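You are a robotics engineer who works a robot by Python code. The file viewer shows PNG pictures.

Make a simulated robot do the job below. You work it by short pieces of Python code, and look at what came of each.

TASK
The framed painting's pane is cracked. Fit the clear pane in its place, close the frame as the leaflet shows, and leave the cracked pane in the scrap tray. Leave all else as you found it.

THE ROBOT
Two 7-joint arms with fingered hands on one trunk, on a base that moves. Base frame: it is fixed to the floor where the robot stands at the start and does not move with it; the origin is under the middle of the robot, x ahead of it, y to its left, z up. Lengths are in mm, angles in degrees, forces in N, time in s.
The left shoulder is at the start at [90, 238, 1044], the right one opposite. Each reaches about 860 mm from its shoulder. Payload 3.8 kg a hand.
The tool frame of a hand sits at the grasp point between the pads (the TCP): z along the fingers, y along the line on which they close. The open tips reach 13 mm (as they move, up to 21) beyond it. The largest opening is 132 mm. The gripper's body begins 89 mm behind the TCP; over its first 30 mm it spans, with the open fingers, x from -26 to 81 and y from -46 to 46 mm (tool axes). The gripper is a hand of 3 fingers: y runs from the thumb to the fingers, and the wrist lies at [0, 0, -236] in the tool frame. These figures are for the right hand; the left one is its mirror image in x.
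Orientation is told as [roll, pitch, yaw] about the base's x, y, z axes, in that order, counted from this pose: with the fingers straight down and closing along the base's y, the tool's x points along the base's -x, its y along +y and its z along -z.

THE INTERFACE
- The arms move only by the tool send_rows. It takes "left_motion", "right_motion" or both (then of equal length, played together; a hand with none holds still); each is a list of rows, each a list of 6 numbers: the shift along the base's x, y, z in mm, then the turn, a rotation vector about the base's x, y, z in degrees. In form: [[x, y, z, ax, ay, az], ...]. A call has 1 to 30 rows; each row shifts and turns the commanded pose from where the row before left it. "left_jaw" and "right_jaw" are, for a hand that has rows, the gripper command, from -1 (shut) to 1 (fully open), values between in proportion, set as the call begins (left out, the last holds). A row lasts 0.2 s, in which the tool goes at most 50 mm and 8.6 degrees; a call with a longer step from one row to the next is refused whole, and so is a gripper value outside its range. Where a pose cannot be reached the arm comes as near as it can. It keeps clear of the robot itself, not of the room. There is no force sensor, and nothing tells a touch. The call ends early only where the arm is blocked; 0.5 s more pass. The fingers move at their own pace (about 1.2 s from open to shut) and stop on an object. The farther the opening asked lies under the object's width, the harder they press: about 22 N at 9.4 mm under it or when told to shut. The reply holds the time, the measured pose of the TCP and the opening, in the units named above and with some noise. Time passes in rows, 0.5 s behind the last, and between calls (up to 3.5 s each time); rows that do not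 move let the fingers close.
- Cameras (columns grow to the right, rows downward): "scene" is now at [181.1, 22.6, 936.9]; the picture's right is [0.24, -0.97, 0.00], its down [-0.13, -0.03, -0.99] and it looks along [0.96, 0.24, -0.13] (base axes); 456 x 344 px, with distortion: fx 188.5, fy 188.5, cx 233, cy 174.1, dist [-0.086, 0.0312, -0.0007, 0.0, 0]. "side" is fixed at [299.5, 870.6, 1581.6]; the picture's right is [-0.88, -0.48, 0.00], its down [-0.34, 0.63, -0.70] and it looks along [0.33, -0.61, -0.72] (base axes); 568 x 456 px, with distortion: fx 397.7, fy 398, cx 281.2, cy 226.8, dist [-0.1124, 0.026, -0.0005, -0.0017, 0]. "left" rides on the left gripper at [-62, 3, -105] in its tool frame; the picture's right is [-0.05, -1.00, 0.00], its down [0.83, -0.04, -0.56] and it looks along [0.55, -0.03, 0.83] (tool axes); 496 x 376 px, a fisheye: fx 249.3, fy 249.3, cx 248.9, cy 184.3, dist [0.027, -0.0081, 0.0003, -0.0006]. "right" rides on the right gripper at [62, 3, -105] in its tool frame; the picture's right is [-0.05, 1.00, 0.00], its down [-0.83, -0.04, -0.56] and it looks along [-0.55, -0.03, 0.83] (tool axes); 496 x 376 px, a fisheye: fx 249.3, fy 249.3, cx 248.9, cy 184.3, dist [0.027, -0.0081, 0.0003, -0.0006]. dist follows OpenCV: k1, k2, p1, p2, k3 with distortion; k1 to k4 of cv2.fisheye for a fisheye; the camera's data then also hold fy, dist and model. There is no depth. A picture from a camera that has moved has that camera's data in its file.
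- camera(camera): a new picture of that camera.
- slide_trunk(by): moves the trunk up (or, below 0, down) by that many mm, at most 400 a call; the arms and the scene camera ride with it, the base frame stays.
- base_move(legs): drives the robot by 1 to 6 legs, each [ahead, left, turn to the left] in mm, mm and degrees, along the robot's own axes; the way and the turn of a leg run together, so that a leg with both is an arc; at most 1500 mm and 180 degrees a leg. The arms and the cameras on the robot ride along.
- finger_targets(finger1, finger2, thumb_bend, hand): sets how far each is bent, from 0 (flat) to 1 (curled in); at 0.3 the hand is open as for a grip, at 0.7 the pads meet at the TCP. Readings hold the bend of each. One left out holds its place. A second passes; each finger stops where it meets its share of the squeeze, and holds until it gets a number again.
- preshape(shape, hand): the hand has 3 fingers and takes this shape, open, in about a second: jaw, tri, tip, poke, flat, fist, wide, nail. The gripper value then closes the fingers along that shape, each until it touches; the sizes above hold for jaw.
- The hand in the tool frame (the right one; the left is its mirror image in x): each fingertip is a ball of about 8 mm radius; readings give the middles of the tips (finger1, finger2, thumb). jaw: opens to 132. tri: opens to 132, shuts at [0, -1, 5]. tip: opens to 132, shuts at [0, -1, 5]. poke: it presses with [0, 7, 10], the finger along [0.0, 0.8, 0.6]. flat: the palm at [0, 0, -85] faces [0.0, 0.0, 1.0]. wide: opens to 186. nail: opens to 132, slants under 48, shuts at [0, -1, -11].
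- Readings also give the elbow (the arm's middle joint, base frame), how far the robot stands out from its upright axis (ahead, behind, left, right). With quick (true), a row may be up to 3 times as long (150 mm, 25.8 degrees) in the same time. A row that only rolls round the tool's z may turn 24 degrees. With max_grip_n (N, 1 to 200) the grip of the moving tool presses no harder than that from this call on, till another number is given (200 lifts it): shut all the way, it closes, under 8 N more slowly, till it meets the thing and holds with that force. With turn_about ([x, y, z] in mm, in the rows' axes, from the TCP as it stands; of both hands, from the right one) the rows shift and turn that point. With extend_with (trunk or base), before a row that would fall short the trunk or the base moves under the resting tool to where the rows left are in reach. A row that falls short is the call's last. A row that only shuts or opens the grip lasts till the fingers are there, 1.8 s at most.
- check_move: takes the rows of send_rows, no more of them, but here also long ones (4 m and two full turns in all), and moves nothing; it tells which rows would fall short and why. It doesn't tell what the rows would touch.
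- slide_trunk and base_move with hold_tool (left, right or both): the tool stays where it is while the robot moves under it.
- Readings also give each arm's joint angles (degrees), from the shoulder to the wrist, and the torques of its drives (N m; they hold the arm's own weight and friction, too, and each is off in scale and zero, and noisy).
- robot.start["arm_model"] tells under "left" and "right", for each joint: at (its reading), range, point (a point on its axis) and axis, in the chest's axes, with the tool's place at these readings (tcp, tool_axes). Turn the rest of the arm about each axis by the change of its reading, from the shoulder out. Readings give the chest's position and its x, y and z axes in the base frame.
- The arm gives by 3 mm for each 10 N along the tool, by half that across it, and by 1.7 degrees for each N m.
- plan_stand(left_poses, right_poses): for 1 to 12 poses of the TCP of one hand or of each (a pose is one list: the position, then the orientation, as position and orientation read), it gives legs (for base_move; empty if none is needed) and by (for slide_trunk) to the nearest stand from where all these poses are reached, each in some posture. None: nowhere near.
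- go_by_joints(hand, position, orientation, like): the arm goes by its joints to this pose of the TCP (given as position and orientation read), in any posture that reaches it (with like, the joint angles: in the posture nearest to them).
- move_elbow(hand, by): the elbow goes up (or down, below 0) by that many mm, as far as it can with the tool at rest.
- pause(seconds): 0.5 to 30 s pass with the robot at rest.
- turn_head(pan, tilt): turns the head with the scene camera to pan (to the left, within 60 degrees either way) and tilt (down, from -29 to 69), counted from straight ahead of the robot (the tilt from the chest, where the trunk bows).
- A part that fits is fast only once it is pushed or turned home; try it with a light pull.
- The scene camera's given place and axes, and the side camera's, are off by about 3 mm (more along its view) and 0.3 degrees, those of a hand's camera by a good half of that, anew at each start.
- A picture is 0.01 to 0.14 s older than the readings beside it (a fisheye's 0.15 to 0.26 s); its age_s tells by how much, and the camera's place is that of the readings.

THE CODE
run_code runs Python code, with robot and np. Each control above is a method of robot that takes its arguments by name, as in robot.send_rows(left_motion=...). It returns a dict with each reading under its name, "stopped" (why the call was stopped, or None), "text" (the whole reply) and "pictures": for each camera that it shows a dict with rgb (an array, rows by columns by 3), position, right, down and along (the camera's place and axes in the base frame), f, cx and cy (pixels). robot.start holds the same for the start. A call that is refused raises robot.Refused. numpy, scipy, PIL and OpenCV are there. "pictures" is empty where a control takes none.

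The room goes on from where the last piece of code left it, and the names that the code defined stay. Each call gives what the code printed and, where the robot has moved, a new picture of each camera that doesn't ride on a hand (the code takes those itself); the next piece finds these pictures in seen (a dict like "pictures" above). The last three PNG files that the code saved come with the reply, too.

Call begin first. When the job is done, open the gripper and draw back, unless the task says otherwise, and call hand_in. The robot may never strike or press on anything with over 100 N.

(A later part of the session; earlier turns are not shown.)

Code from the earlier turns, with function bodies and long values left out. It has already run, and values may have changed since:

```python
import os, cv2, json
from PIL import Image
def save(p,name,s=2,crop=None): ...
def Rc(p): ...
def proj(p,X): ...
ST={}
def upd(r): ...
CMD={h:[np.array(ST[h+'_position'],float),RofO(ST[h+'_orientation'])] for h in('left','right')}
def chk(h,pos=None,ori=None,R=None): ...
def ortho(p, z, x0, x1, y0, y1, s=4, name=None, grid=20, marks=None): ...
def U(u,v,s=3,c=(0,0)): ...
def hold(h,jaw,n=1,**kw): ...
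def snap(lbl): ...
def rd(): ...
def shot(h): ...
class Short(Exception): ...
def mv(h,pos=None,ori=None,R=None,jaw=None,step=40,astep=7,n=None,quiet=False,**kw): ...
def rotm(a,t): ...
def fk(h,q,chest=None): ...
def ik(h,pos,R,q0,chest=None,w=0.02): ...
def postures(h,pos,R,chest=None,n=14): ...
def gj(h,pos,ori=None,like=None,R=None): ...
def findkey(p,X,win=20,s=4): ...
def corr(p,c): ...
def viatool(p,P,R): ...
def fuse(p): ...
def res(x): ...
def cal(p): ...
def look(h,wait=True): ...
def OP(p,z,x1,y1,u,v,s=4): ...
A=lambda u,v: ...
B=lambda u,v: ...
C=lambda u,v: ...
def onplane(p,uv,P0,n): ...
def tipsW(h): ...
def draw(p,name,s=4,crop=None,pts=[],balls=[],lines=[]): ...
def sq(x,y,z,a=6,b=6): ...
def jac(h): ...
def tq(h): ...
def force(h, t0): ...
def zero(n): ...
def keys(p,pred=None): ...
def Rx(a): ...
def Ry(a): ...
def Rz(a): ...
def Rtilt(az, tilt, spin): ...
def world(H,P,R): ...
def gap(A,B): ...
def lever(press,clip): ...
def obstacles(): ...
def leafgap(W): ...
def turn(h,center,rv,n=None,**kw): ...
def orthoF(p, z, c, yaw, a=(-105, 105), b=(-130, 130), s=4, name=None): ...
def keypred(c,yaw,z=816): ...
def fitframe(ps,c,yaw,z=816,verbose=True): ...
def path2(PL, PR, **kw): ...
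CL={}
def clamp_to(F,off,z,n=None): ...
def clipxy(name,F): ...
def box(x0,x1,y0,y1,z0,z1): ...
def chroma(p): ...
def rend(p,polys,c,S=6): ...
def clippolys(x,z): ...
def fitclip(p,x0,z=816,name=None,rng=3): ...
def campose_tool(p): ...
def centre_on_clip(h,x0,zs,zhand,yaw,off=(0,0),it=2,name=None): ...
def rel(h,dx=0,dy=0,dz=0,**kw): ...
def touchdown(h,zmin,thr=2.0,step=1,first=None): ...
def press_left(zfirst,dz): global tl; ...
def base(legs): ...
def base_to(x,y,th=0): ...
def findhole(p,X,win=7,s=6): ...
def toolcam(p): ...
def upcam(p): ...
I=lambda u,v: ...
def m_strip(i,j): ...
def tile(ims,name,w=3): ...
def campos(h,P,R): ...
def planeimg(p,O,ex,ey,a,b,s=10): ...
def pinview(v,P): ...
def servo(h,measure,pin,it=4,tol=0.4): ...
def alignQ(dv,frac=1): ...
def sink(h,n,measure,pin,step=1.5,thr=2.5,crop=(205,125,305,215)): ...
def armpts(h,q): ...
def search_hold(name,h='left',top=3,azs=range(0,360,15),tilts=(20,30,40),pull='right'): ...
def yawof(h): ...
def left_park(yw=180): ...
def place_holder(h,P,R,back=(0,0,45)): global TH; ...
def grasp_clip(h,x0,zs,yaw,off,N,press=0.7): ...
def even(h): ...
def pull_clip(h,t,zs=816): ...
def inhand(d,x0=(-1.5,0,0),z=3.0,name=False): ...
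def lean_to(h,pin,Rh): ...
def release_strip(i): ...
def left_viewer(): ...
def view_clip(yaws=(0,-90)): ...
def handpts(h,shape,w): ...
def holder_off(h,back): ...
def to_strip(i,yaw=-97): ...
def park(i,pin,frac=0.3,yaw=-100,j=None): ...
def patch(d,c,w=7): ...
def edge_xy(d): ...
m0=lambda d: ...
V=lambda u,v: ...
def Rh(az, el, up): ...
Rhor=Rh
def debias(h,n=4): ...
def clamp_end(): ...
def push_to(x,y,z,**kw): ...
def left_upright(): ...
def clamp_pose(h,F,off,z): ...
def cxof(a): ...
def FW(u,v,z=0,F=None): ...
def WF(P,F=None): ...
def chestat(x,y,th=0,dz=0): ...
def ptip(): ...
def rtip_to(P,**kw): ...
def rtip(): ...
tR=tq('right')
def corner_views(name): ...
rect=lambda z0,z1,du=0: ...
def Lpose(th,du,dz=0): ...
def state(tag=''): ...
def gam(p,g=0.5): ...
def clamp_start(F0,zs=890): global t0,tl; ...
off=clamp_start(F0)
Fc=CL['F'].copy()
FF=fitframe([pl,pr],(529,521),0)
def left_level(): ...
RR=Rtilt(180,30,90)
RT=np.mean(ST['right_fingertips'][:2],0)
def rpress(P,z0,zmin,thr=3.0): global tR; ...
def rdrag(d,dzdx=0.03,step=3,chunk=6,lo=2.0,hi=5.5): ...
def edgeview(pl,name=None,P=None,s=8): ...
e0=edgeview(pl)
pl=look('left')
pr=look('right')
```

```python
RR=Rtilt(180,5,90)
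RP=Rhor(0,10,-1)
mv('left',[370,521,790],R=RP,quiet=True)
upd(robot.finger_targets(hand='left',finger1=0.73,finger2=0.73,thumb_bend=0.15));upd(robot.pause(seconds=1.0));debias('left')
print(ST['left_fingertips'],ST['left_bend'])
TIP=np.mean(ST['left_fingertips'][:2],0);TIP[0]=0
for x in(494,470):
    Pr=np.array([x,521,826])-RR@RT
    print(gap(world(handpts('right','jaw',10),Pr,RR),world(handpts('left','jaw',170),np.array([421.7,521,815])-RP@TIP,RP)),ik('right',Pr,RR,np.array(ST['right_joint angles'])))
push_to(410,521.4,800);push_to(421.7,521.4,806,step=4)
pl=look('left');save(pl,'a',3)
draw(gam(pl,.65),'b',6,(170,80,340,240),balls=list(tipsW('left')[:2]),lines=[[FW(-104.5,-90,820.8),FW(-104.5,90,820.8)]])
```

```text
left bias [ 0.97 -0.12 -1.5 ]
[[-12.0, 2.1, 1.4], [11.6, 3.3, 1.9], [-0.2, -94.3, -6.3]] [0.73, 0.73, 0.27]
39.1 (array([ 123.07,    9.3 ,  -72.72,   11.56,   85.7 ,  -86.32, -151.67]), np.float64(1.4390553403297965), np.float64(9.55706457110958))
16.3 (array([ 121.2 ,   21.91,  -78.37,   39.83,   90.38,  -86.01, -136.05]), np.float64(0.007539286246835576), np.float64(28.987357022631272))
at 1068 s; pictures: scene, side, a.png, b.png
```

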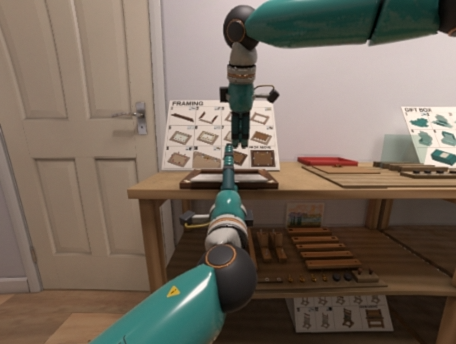

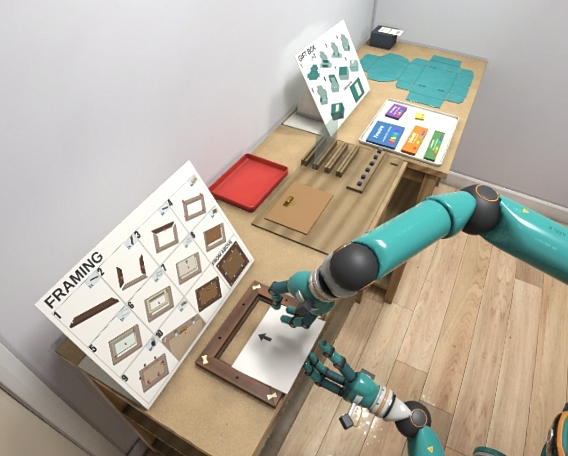

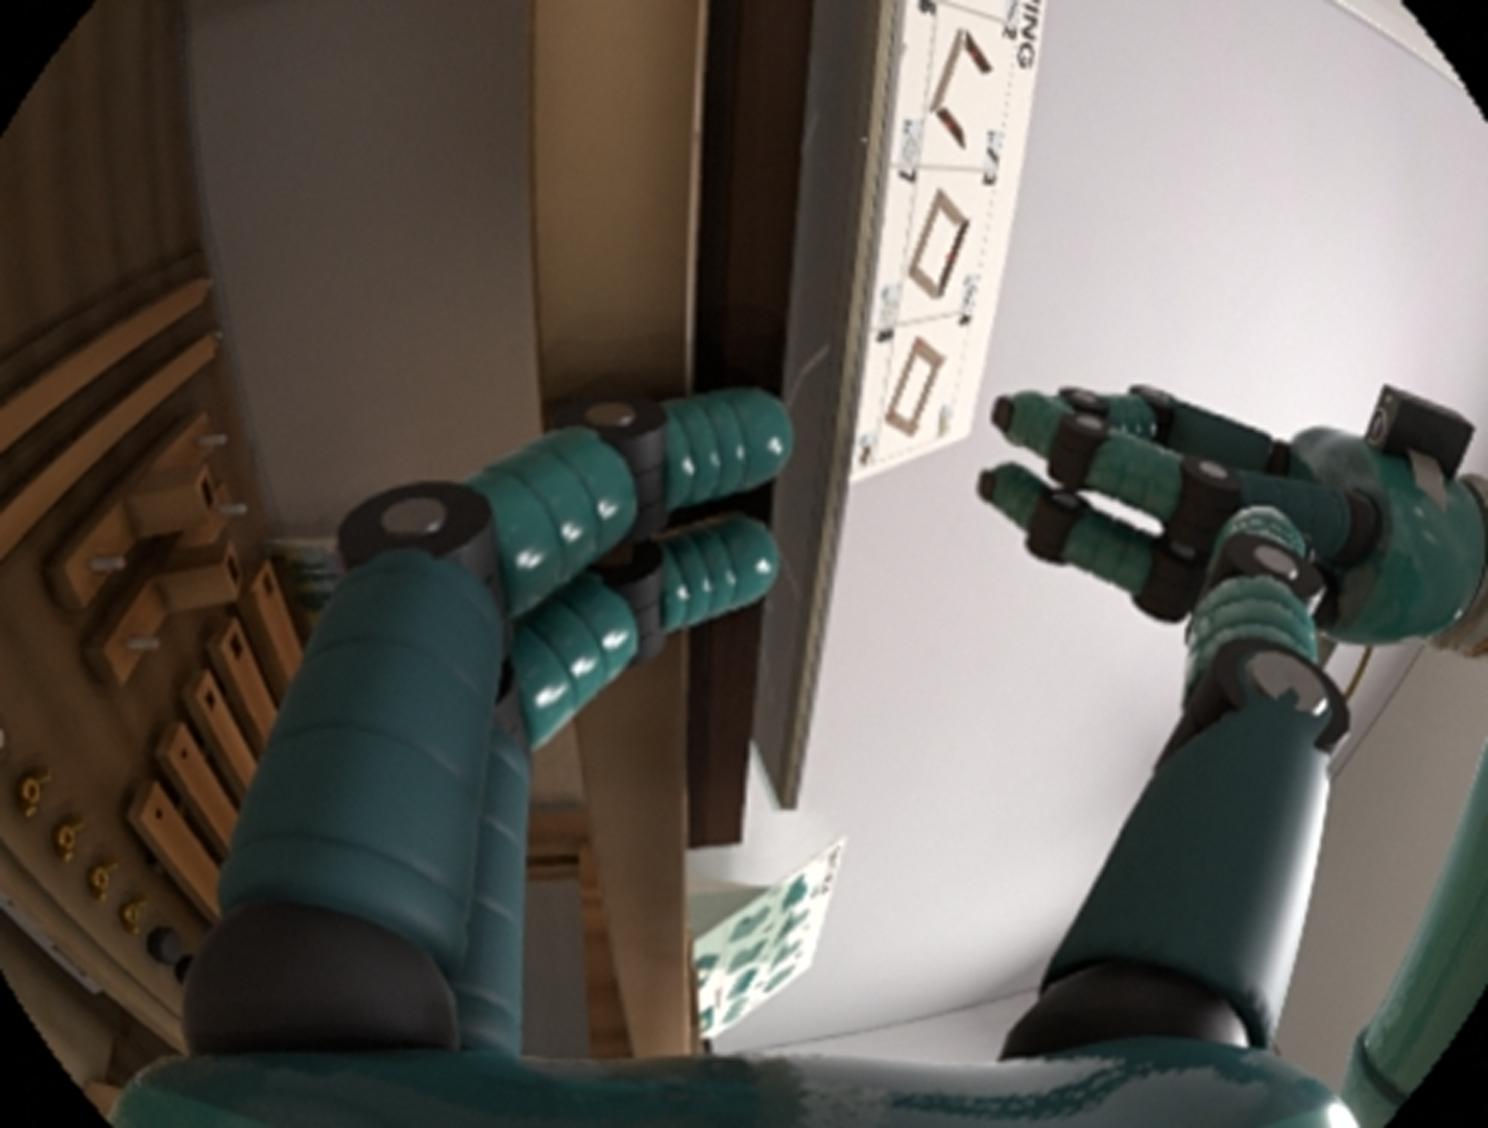

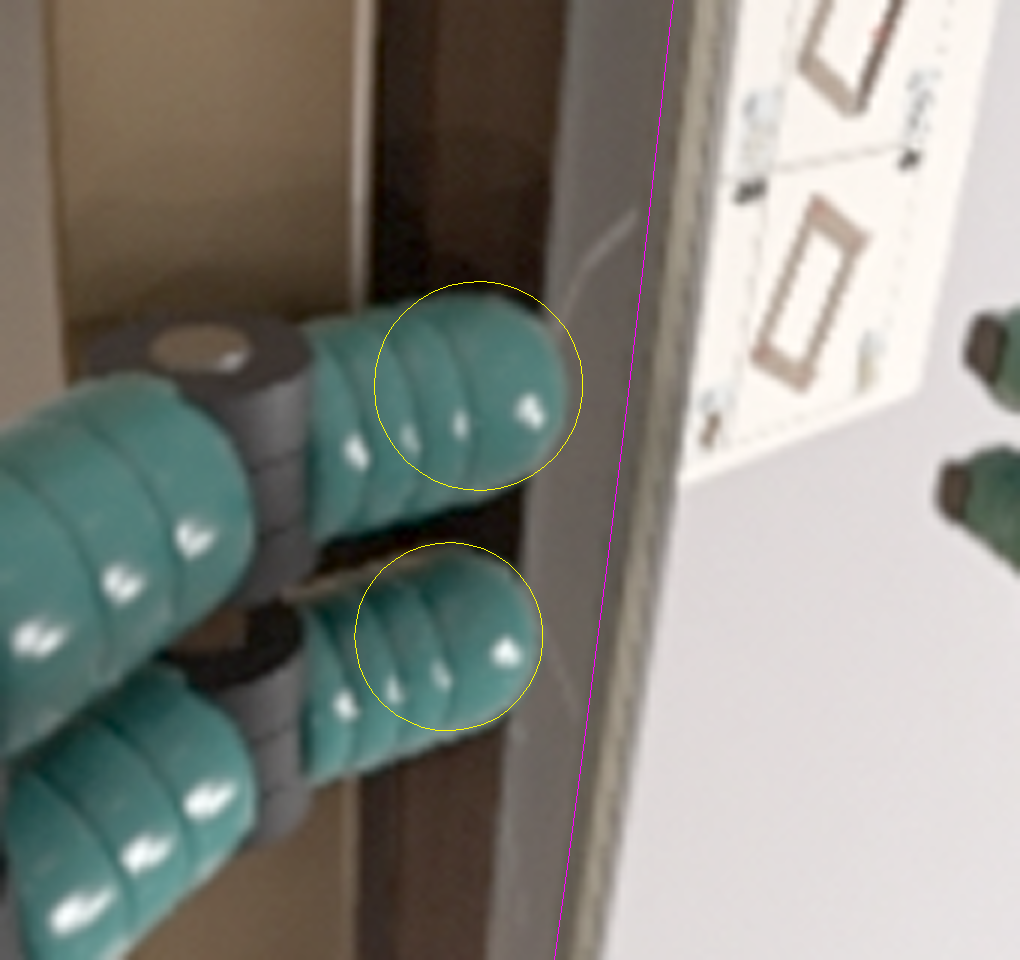

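```python
upd(robot.finger_targets(hand='left',thumb_bend=0.05));upd(robot.pause(seconds=1.0));print(ST['left_fingertips'])
RR=Rtilt(180,10,90)
tL=tq('left');ims=[]
for z in(812,814,815.7):
    push_to(421.7,521.4,z,step=2);pl=look('left');print(z,tipsW('left')[:2],force('left',tL))
    ims.append(draw(gam(pl,.65),None,6,(200,100,300,220)))
tile(ims,'a',3)
rtip_to([492,521.4,900]);rtip_to([492,521.4,845]);print(ST['right_joint angles'],rtip())
pr=look('right');save(pr,'b')
```

```text
[[-12.0, 2.1, 1.4], [11.6, 3.3, 1.9], [0.7, -93.2, -6.6]]
812 [[422.36 533.59 812.53]
 [423.02 509.99 811.52]] [ 1.41 -0.5  -0.59]
814 [[421.84 533.09 813.89]
 [422.12 509.69 813.32]] [ 0.97 -0.53  0.08]
815.7 [[422.04 532.89 816.19]
 [422.66 508.39 815.98]] [ 1.26 -0.55  0.17]
[120.1, 21.5, -69.4, 39.8, 79.2, -86.9, -136.1] [492.48 522.57 845.45]
at 1077 s; pictures: scene, side, a.png, b.png
```

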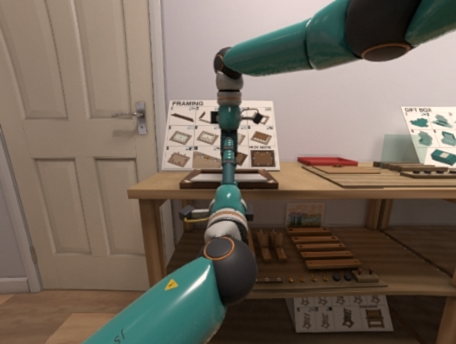

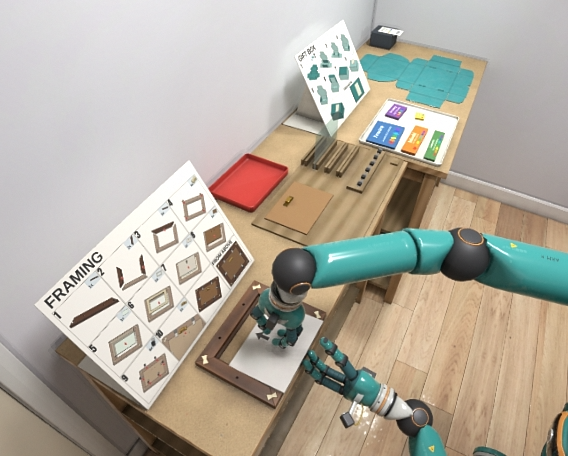

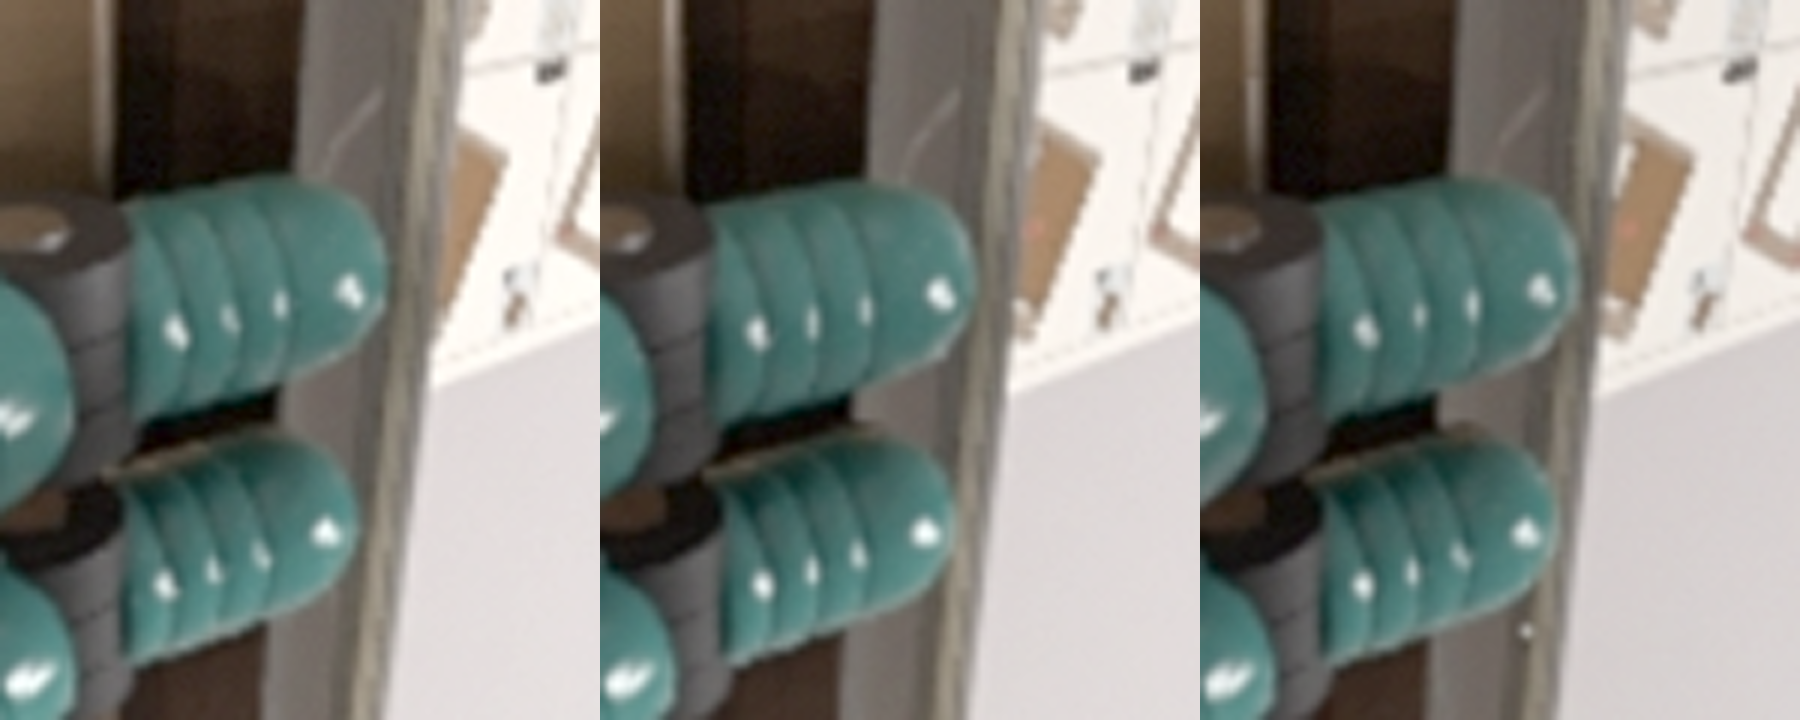

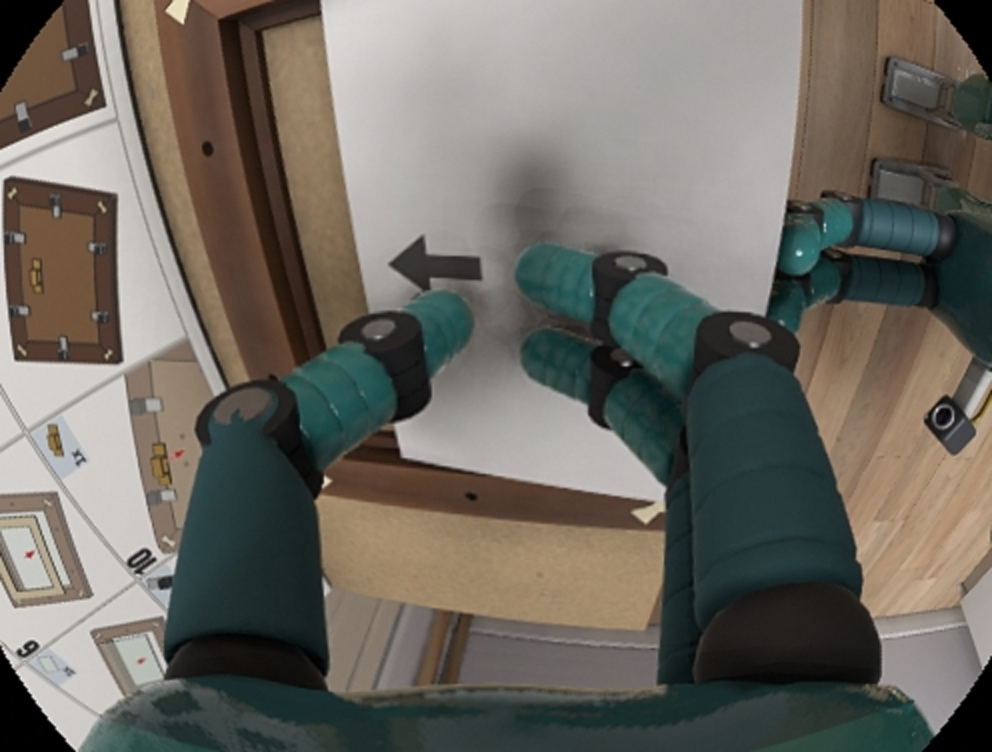

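```python
rpress([492,521.4],829,821,thr=3.0)
pl=look('left');i0=draw(gam(pl,.65),None,6,(200,80,320,260));print(tipsW('left')[:2],force('left',tL))
rdrag([-8,0],dzdx=0.12,chunk=4)
pl=look('left');pr=look('right',False);i1=draw(gam(pl,.65),None,6,(200,80,320,260));print(tipsW('left')[:2],force('left',tL))
tile([i0,i1],'a',2);save(pr,'b')
```

```text
830 [493.88 521.97 830.45] [ 0.13  0.23 -0.64]
   829 [493.08 522.27 829.45] [ 0.13  0.64 -0.62]
   828 [492.88 522.17 827.45] [-0.05  0.51 -0.29]
   827 [492.68 522.25 827.15] [ 0.23 -0.08 -1.57]
   826 [492.38 521.65 826.45] [ 0.5  -0.2  -3.12]
[[421.74 532.89 815.78]
 [422.38 508.49 816.28]] [ 0.73 -0.56 -0.41]
   [488.52 522.08 828.06] [-0.41  0.82 -2.55]
   [485.02 522.06 828.86] [-1.01  0.03 -3.07]
[[421.74 532.89 815.78]
 [422.38 508.49 816.28]] [ 1.09 -0.32 -0.33]
at 1084 s; pictures: scene, side, a.png, b.png
```

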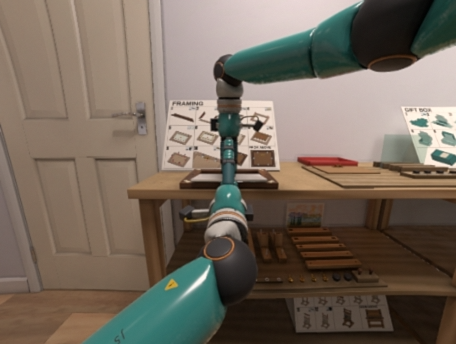

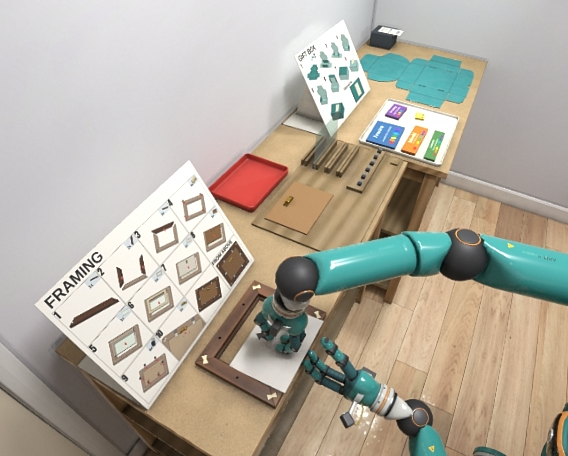

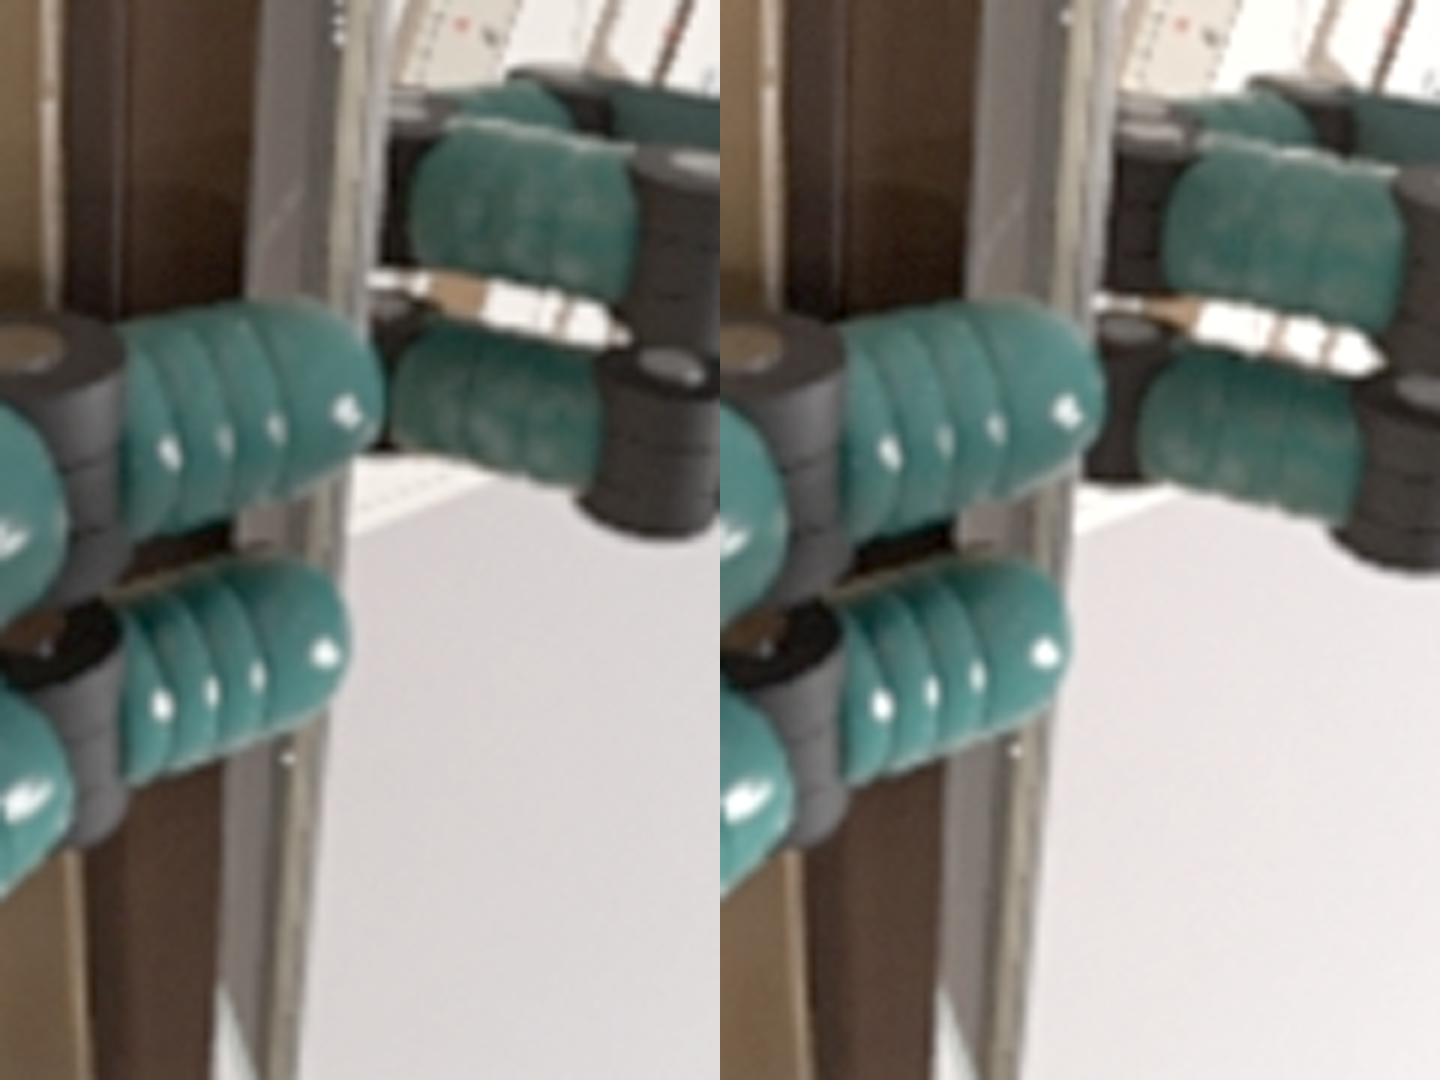

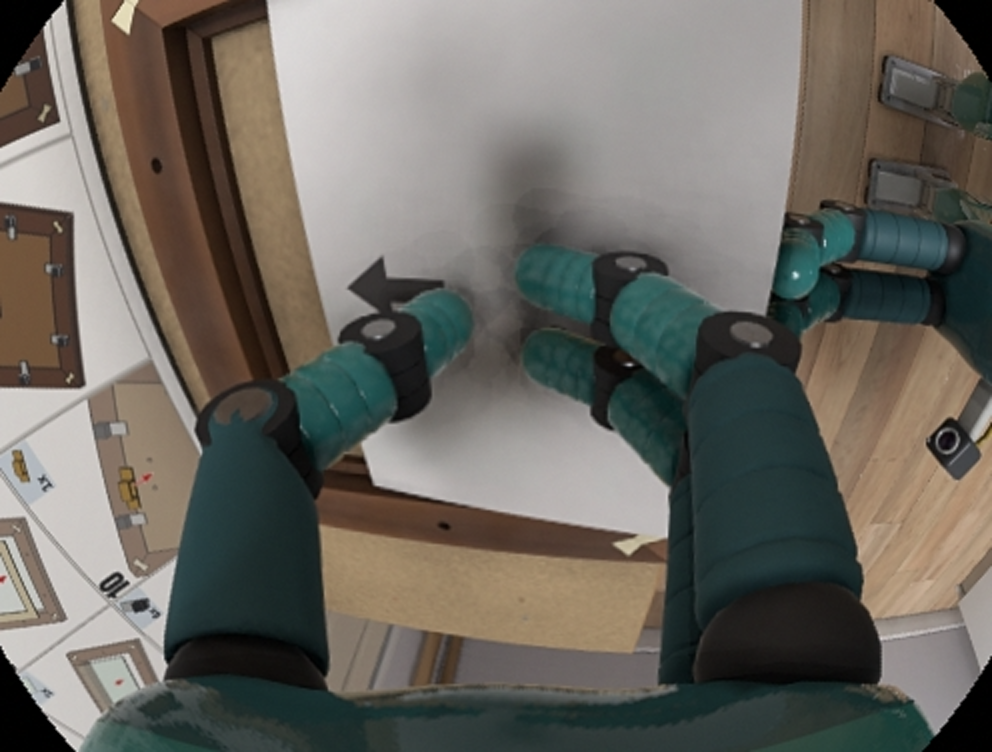

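```python
rel('right',dz=15,step=4)
push_to(416,521.4,815,step=3)
RP=Rhor(0,18,-1);push_to(416,521.4,812,astep=4);push_to(419.3,521.4,814.3,step=2)
rtip_to([527,521.4,850])
RR=Rtilt(180,30,90)
for x in(528,500):
    Pr=np.array([x,521,823])-RR@RT
    print(gap(world(handpts('right','jaw',10),Pr,RR),world(handpts('left','jaw',170),CMD['left'][0],RP)))
rtip_to([528,521.4,845],astep=5);print(ST['right_joint angles'])
rpress([528,521.4],824,816,thr=3.0)
pl=look('left');pr=look('right',False);i0=draw(gam(pl,.65),None,6,(200,80,320,260));print(tipsW('left')[:2]);tL=tq('left')
rdrag([-4,0],dzdx=0.06,chunk=4)
pl=look('left');i1=draw(gam(pl,.65),None,6,(200,80,320,260));print(tipsW('left')[:2],force('left',tL))
tile([i0,i1],'a',2);save(pr,'b')
```

```text
!! None ['right hand out of reach, approached as far as the arm can: row 2 (row 2: the arm is stretched; short by 15.0 mm and 0.0 degrees)']
right pos [524.3, 521.1, 853.9] ori [-9.8, -0.2, 89.9] w 8.2 err [0. 0. 0.] stop None
Traceback (most recent call last):
  File "code134", line 4, in <module>
    rtip_to([527,521.4,850])
    ~~~~~~~^^^^^^^^^^^^^^^^^
  File "code115", line 11, in rtip_to
    kw.setdefault('quiet',True);mv('right',np.array(P,float)-RR@RT,R=RR,**kw)
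                                ~~^^^^^^^^^^^^^^^^^^^^^^^^^^^^^^^^^^^^^^^^^^^
  File "code15", line 9, in mv
    print('!!',r['stopped'],[l for l in r['text'].split('\n') if 'short' in l or 'block' in l or 'stop' in l]); sync(h); brief(h); raise Short()
                                                                                                                                   ^^^^^^^^^^^^^
Short
at 1089 s; pictures: scene, side
```

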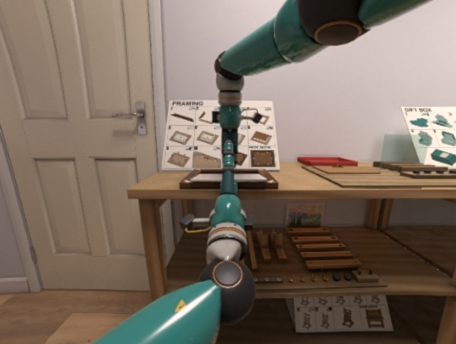

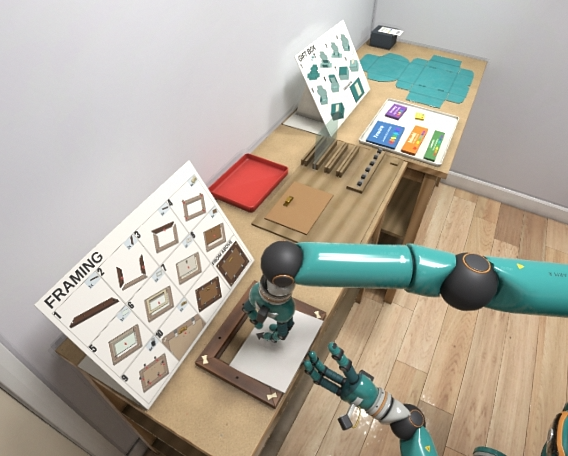

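```python
RR=Rtilt(180,30,90)
for x in(528,500):
    Pr=np.array([x,521,823])-RR@RT
    print(gap(world(handpts('right','jaw',10),Pr,RR),world(handpts('left','jaw',170),CMD['left'][0],RP)))
rtip_to([528,521.4,850],astep=5);print(ST['right_joint angles']);debias('right')
rpress([528,521.4],824,816,thr=3.0)
pl=look('left');pr=look('right',False);i0=draw(gam(pl,.65),None,6,(200,80,320,260));print(tipsW('left')[:2]);tL=tq('left')
rdrag([-4,0],dzdx=0.06,chunk=4)
pl=look('left');i1=draw(gam(pl,.65),None,6,(200,80,320,260));print(tipsW('left')[:2],force('left',tL))
tile([i0,i1],'a',2);save(pr,'b')
```

```text
32.4
8.7
[118.4, 29.9, -76.2, 61.2, 66.0, -74.1, -119.3]
right bias [1.01 0.22 0.1 ]
   825 [528.01 521.63 824.95] [-0.59 -0.3   0.48]
   824 [527.81 522.13 824.45] [ 0.08 -0.   -0.05]
   823 [527.81 522.13 824.45] [-0.72 -0.4   0.49]
   822 [526.81 521.15 821.25] [-1.44 -1.32  0.62]
   821 [526.3  521.28 822.55] [-0.4   0.35 -0.68]
   820 [526.21 521.45 822.05] [-0.66 -0.17 -1.62]
   819 [526.83 521.55 821.23] [-1.44 -0.57 -2.4 ]
   818 [526.73 521.65 821.73] [-0.47  0.55 -5.78]
[[418.63 532.8  813.63]
 [419.21 508.4  814.17]]
   [523.98 522.21 822.09] [-2.85 -0.82 -4.84]
[[418.83 532.8  813.63]
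 [419.41 508.4  814.17]] [ 0.11  0.18 -0.2 ]
at 1102 s; pictures: scene, side, a.png, b.png
```

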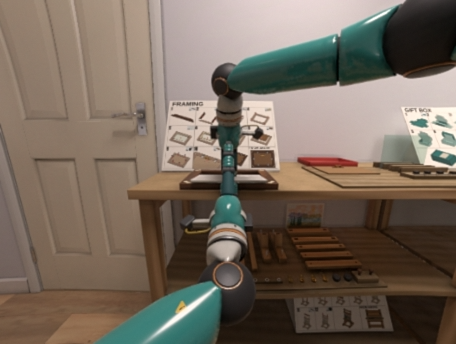

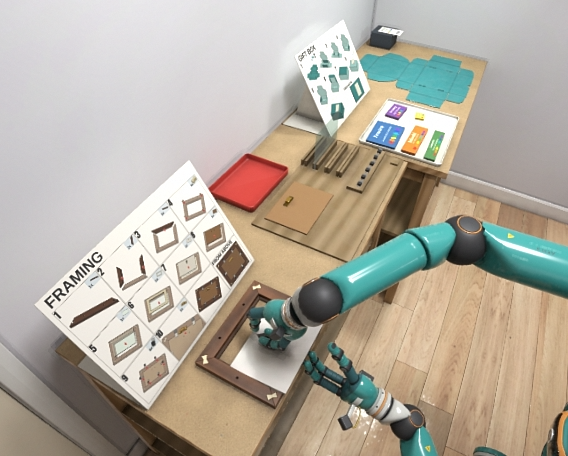

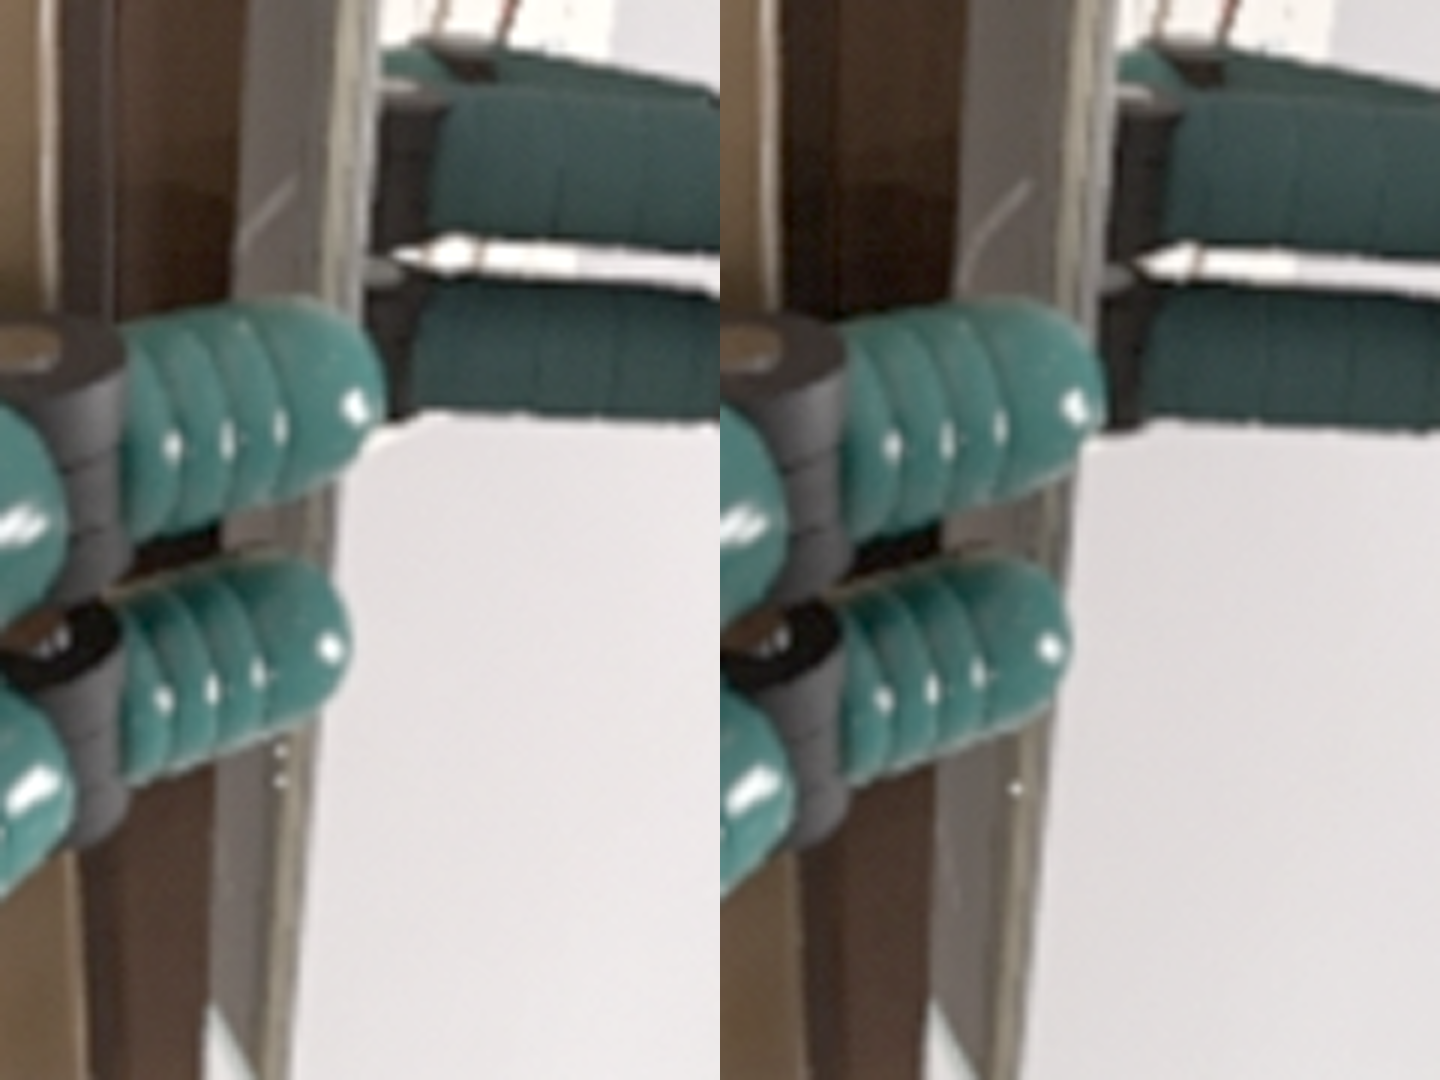

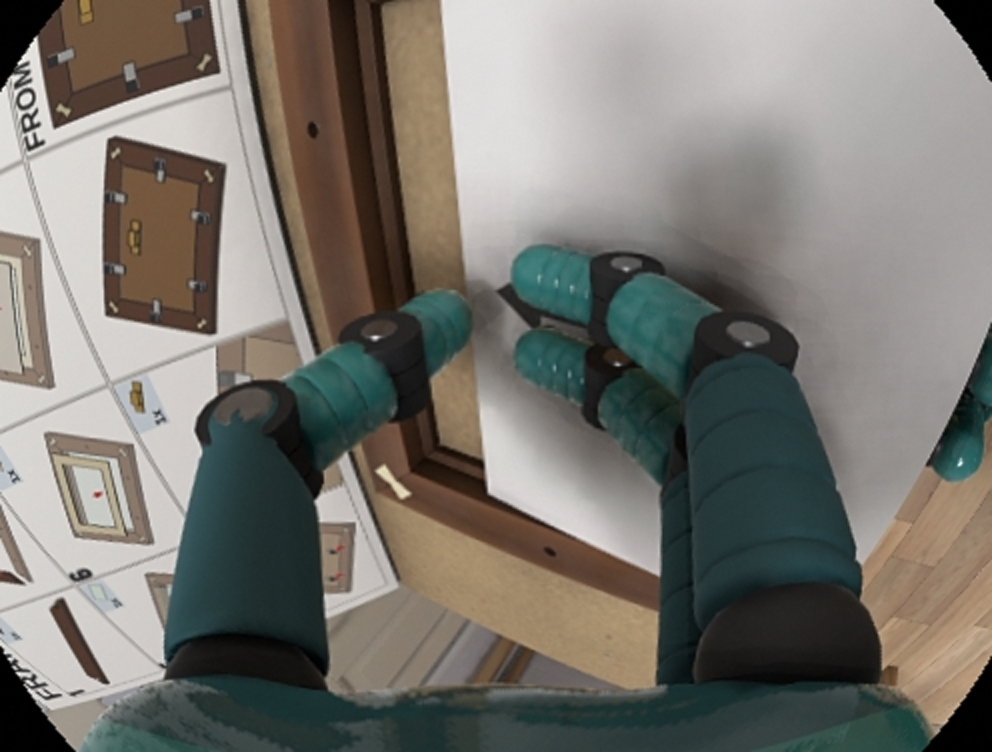

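```python
pl=look('left');pr=look('right',False)
zb=lambda x:816+(463.5-x)*0.1215
L=[[[x,431,zb(x)+d],[x,611,zb(x)+d]] for x in(427,) for d in(0,6)]+[[[435.5,403,816],[435.5,640,816]],[[431.3,380,800.5],[431.3,660,800.5]]]
draw(gam(pl,.65),'a',6,(190,60,320,290),lines=L,balls=list(tipsW('left')[:2]))
ortho(pr,826,400,600,450,650,4,'b',10)
ortho(pr,811,520,630,430,650,5,'c',10)
```

```text
at 1103 s; pictures: scene, side, a.png, b.png, c.png
```

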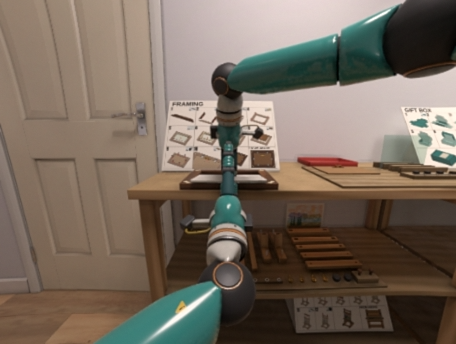

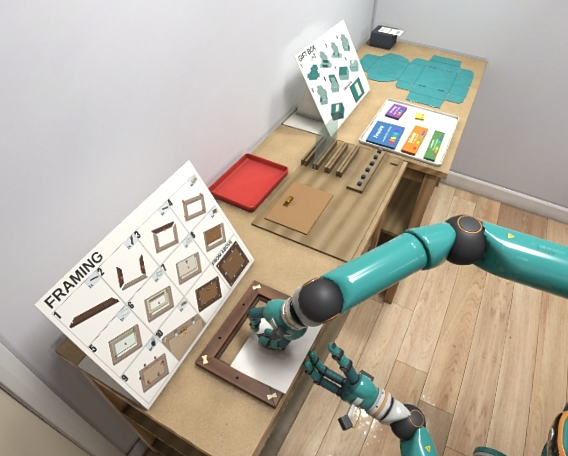

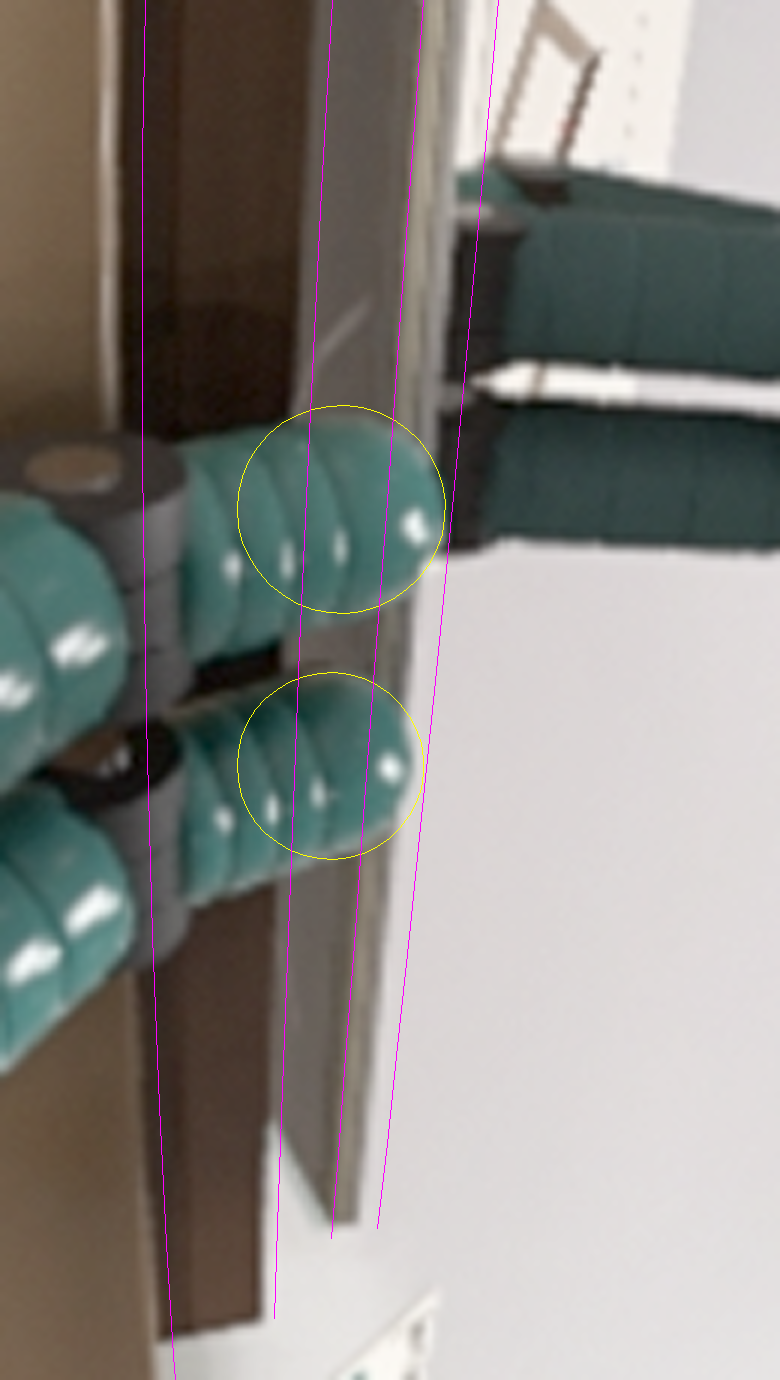

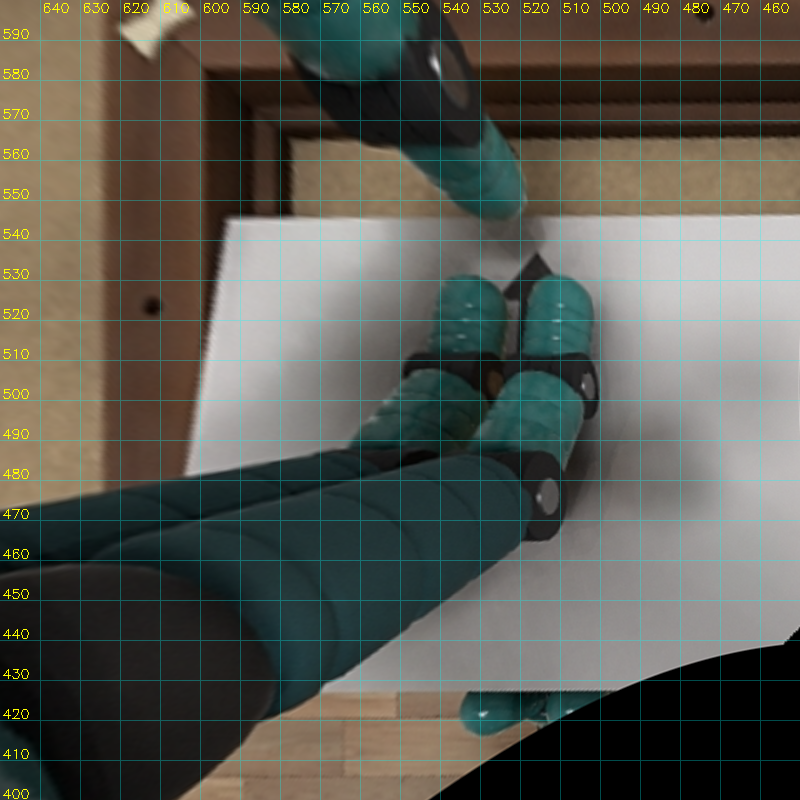

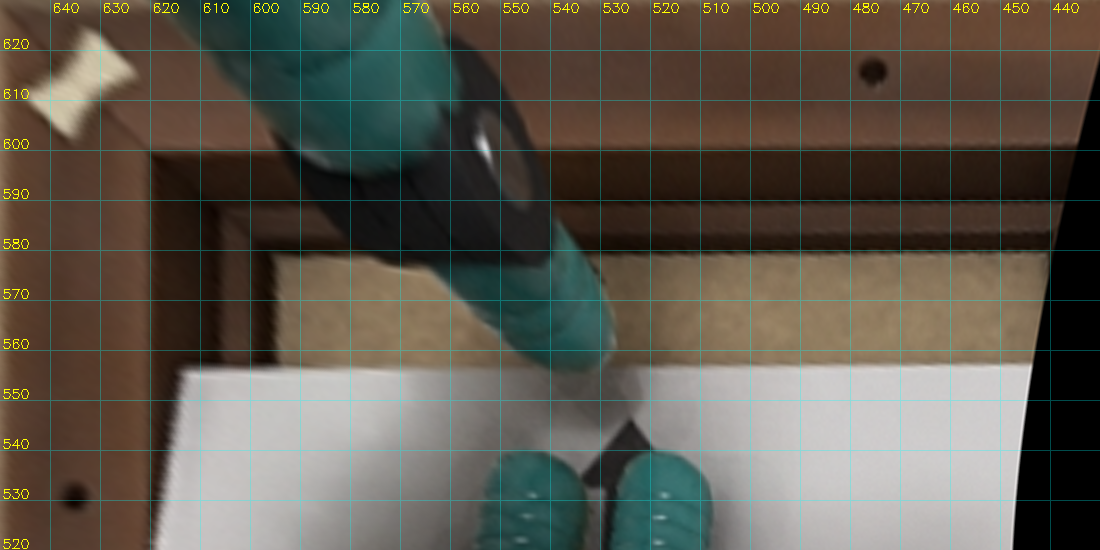

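```python
push_to(419.3,521.4,809.5,step=3);push_to(419.6,521.4,812.9,step=2)
ims=[]
def lview():
    pl=look('left');return draw(gam(pl,.65),None,6,(215,90,295,250))
ims.append(lview());print(tipsW('left')[:2]);tL=tq('left')
for i in range(2):
    rdrag([-3,0],dzdx=0.12,chunk=3);ims.append(lview());print(tipsW('left')[:2],force('left',tL))
tile(ims,'a',3)
pr=look('right',False);ortho(pr,811,520,630,430,650,5,'c',10)
```

```text
[[419.93 532.9  813.93]
 [420.51 508.5  814.47]]
   [521.08 522.41 821.19] [-3.17 -1.18 -4.11]
[[420.03 532.9  813.83]
 [420.61 508.5  814.37]] [-0.56  0.61 -0.02]
   [518.78 520.2  822.09] [-3.11 -1.27 -4.15]
[[419.93 532.9  813.73]
 [420.51 508.5  814.27]] [0.1  0.43 0.29]
at 1107 s; pictures: scene, side, a.png, c.png
```

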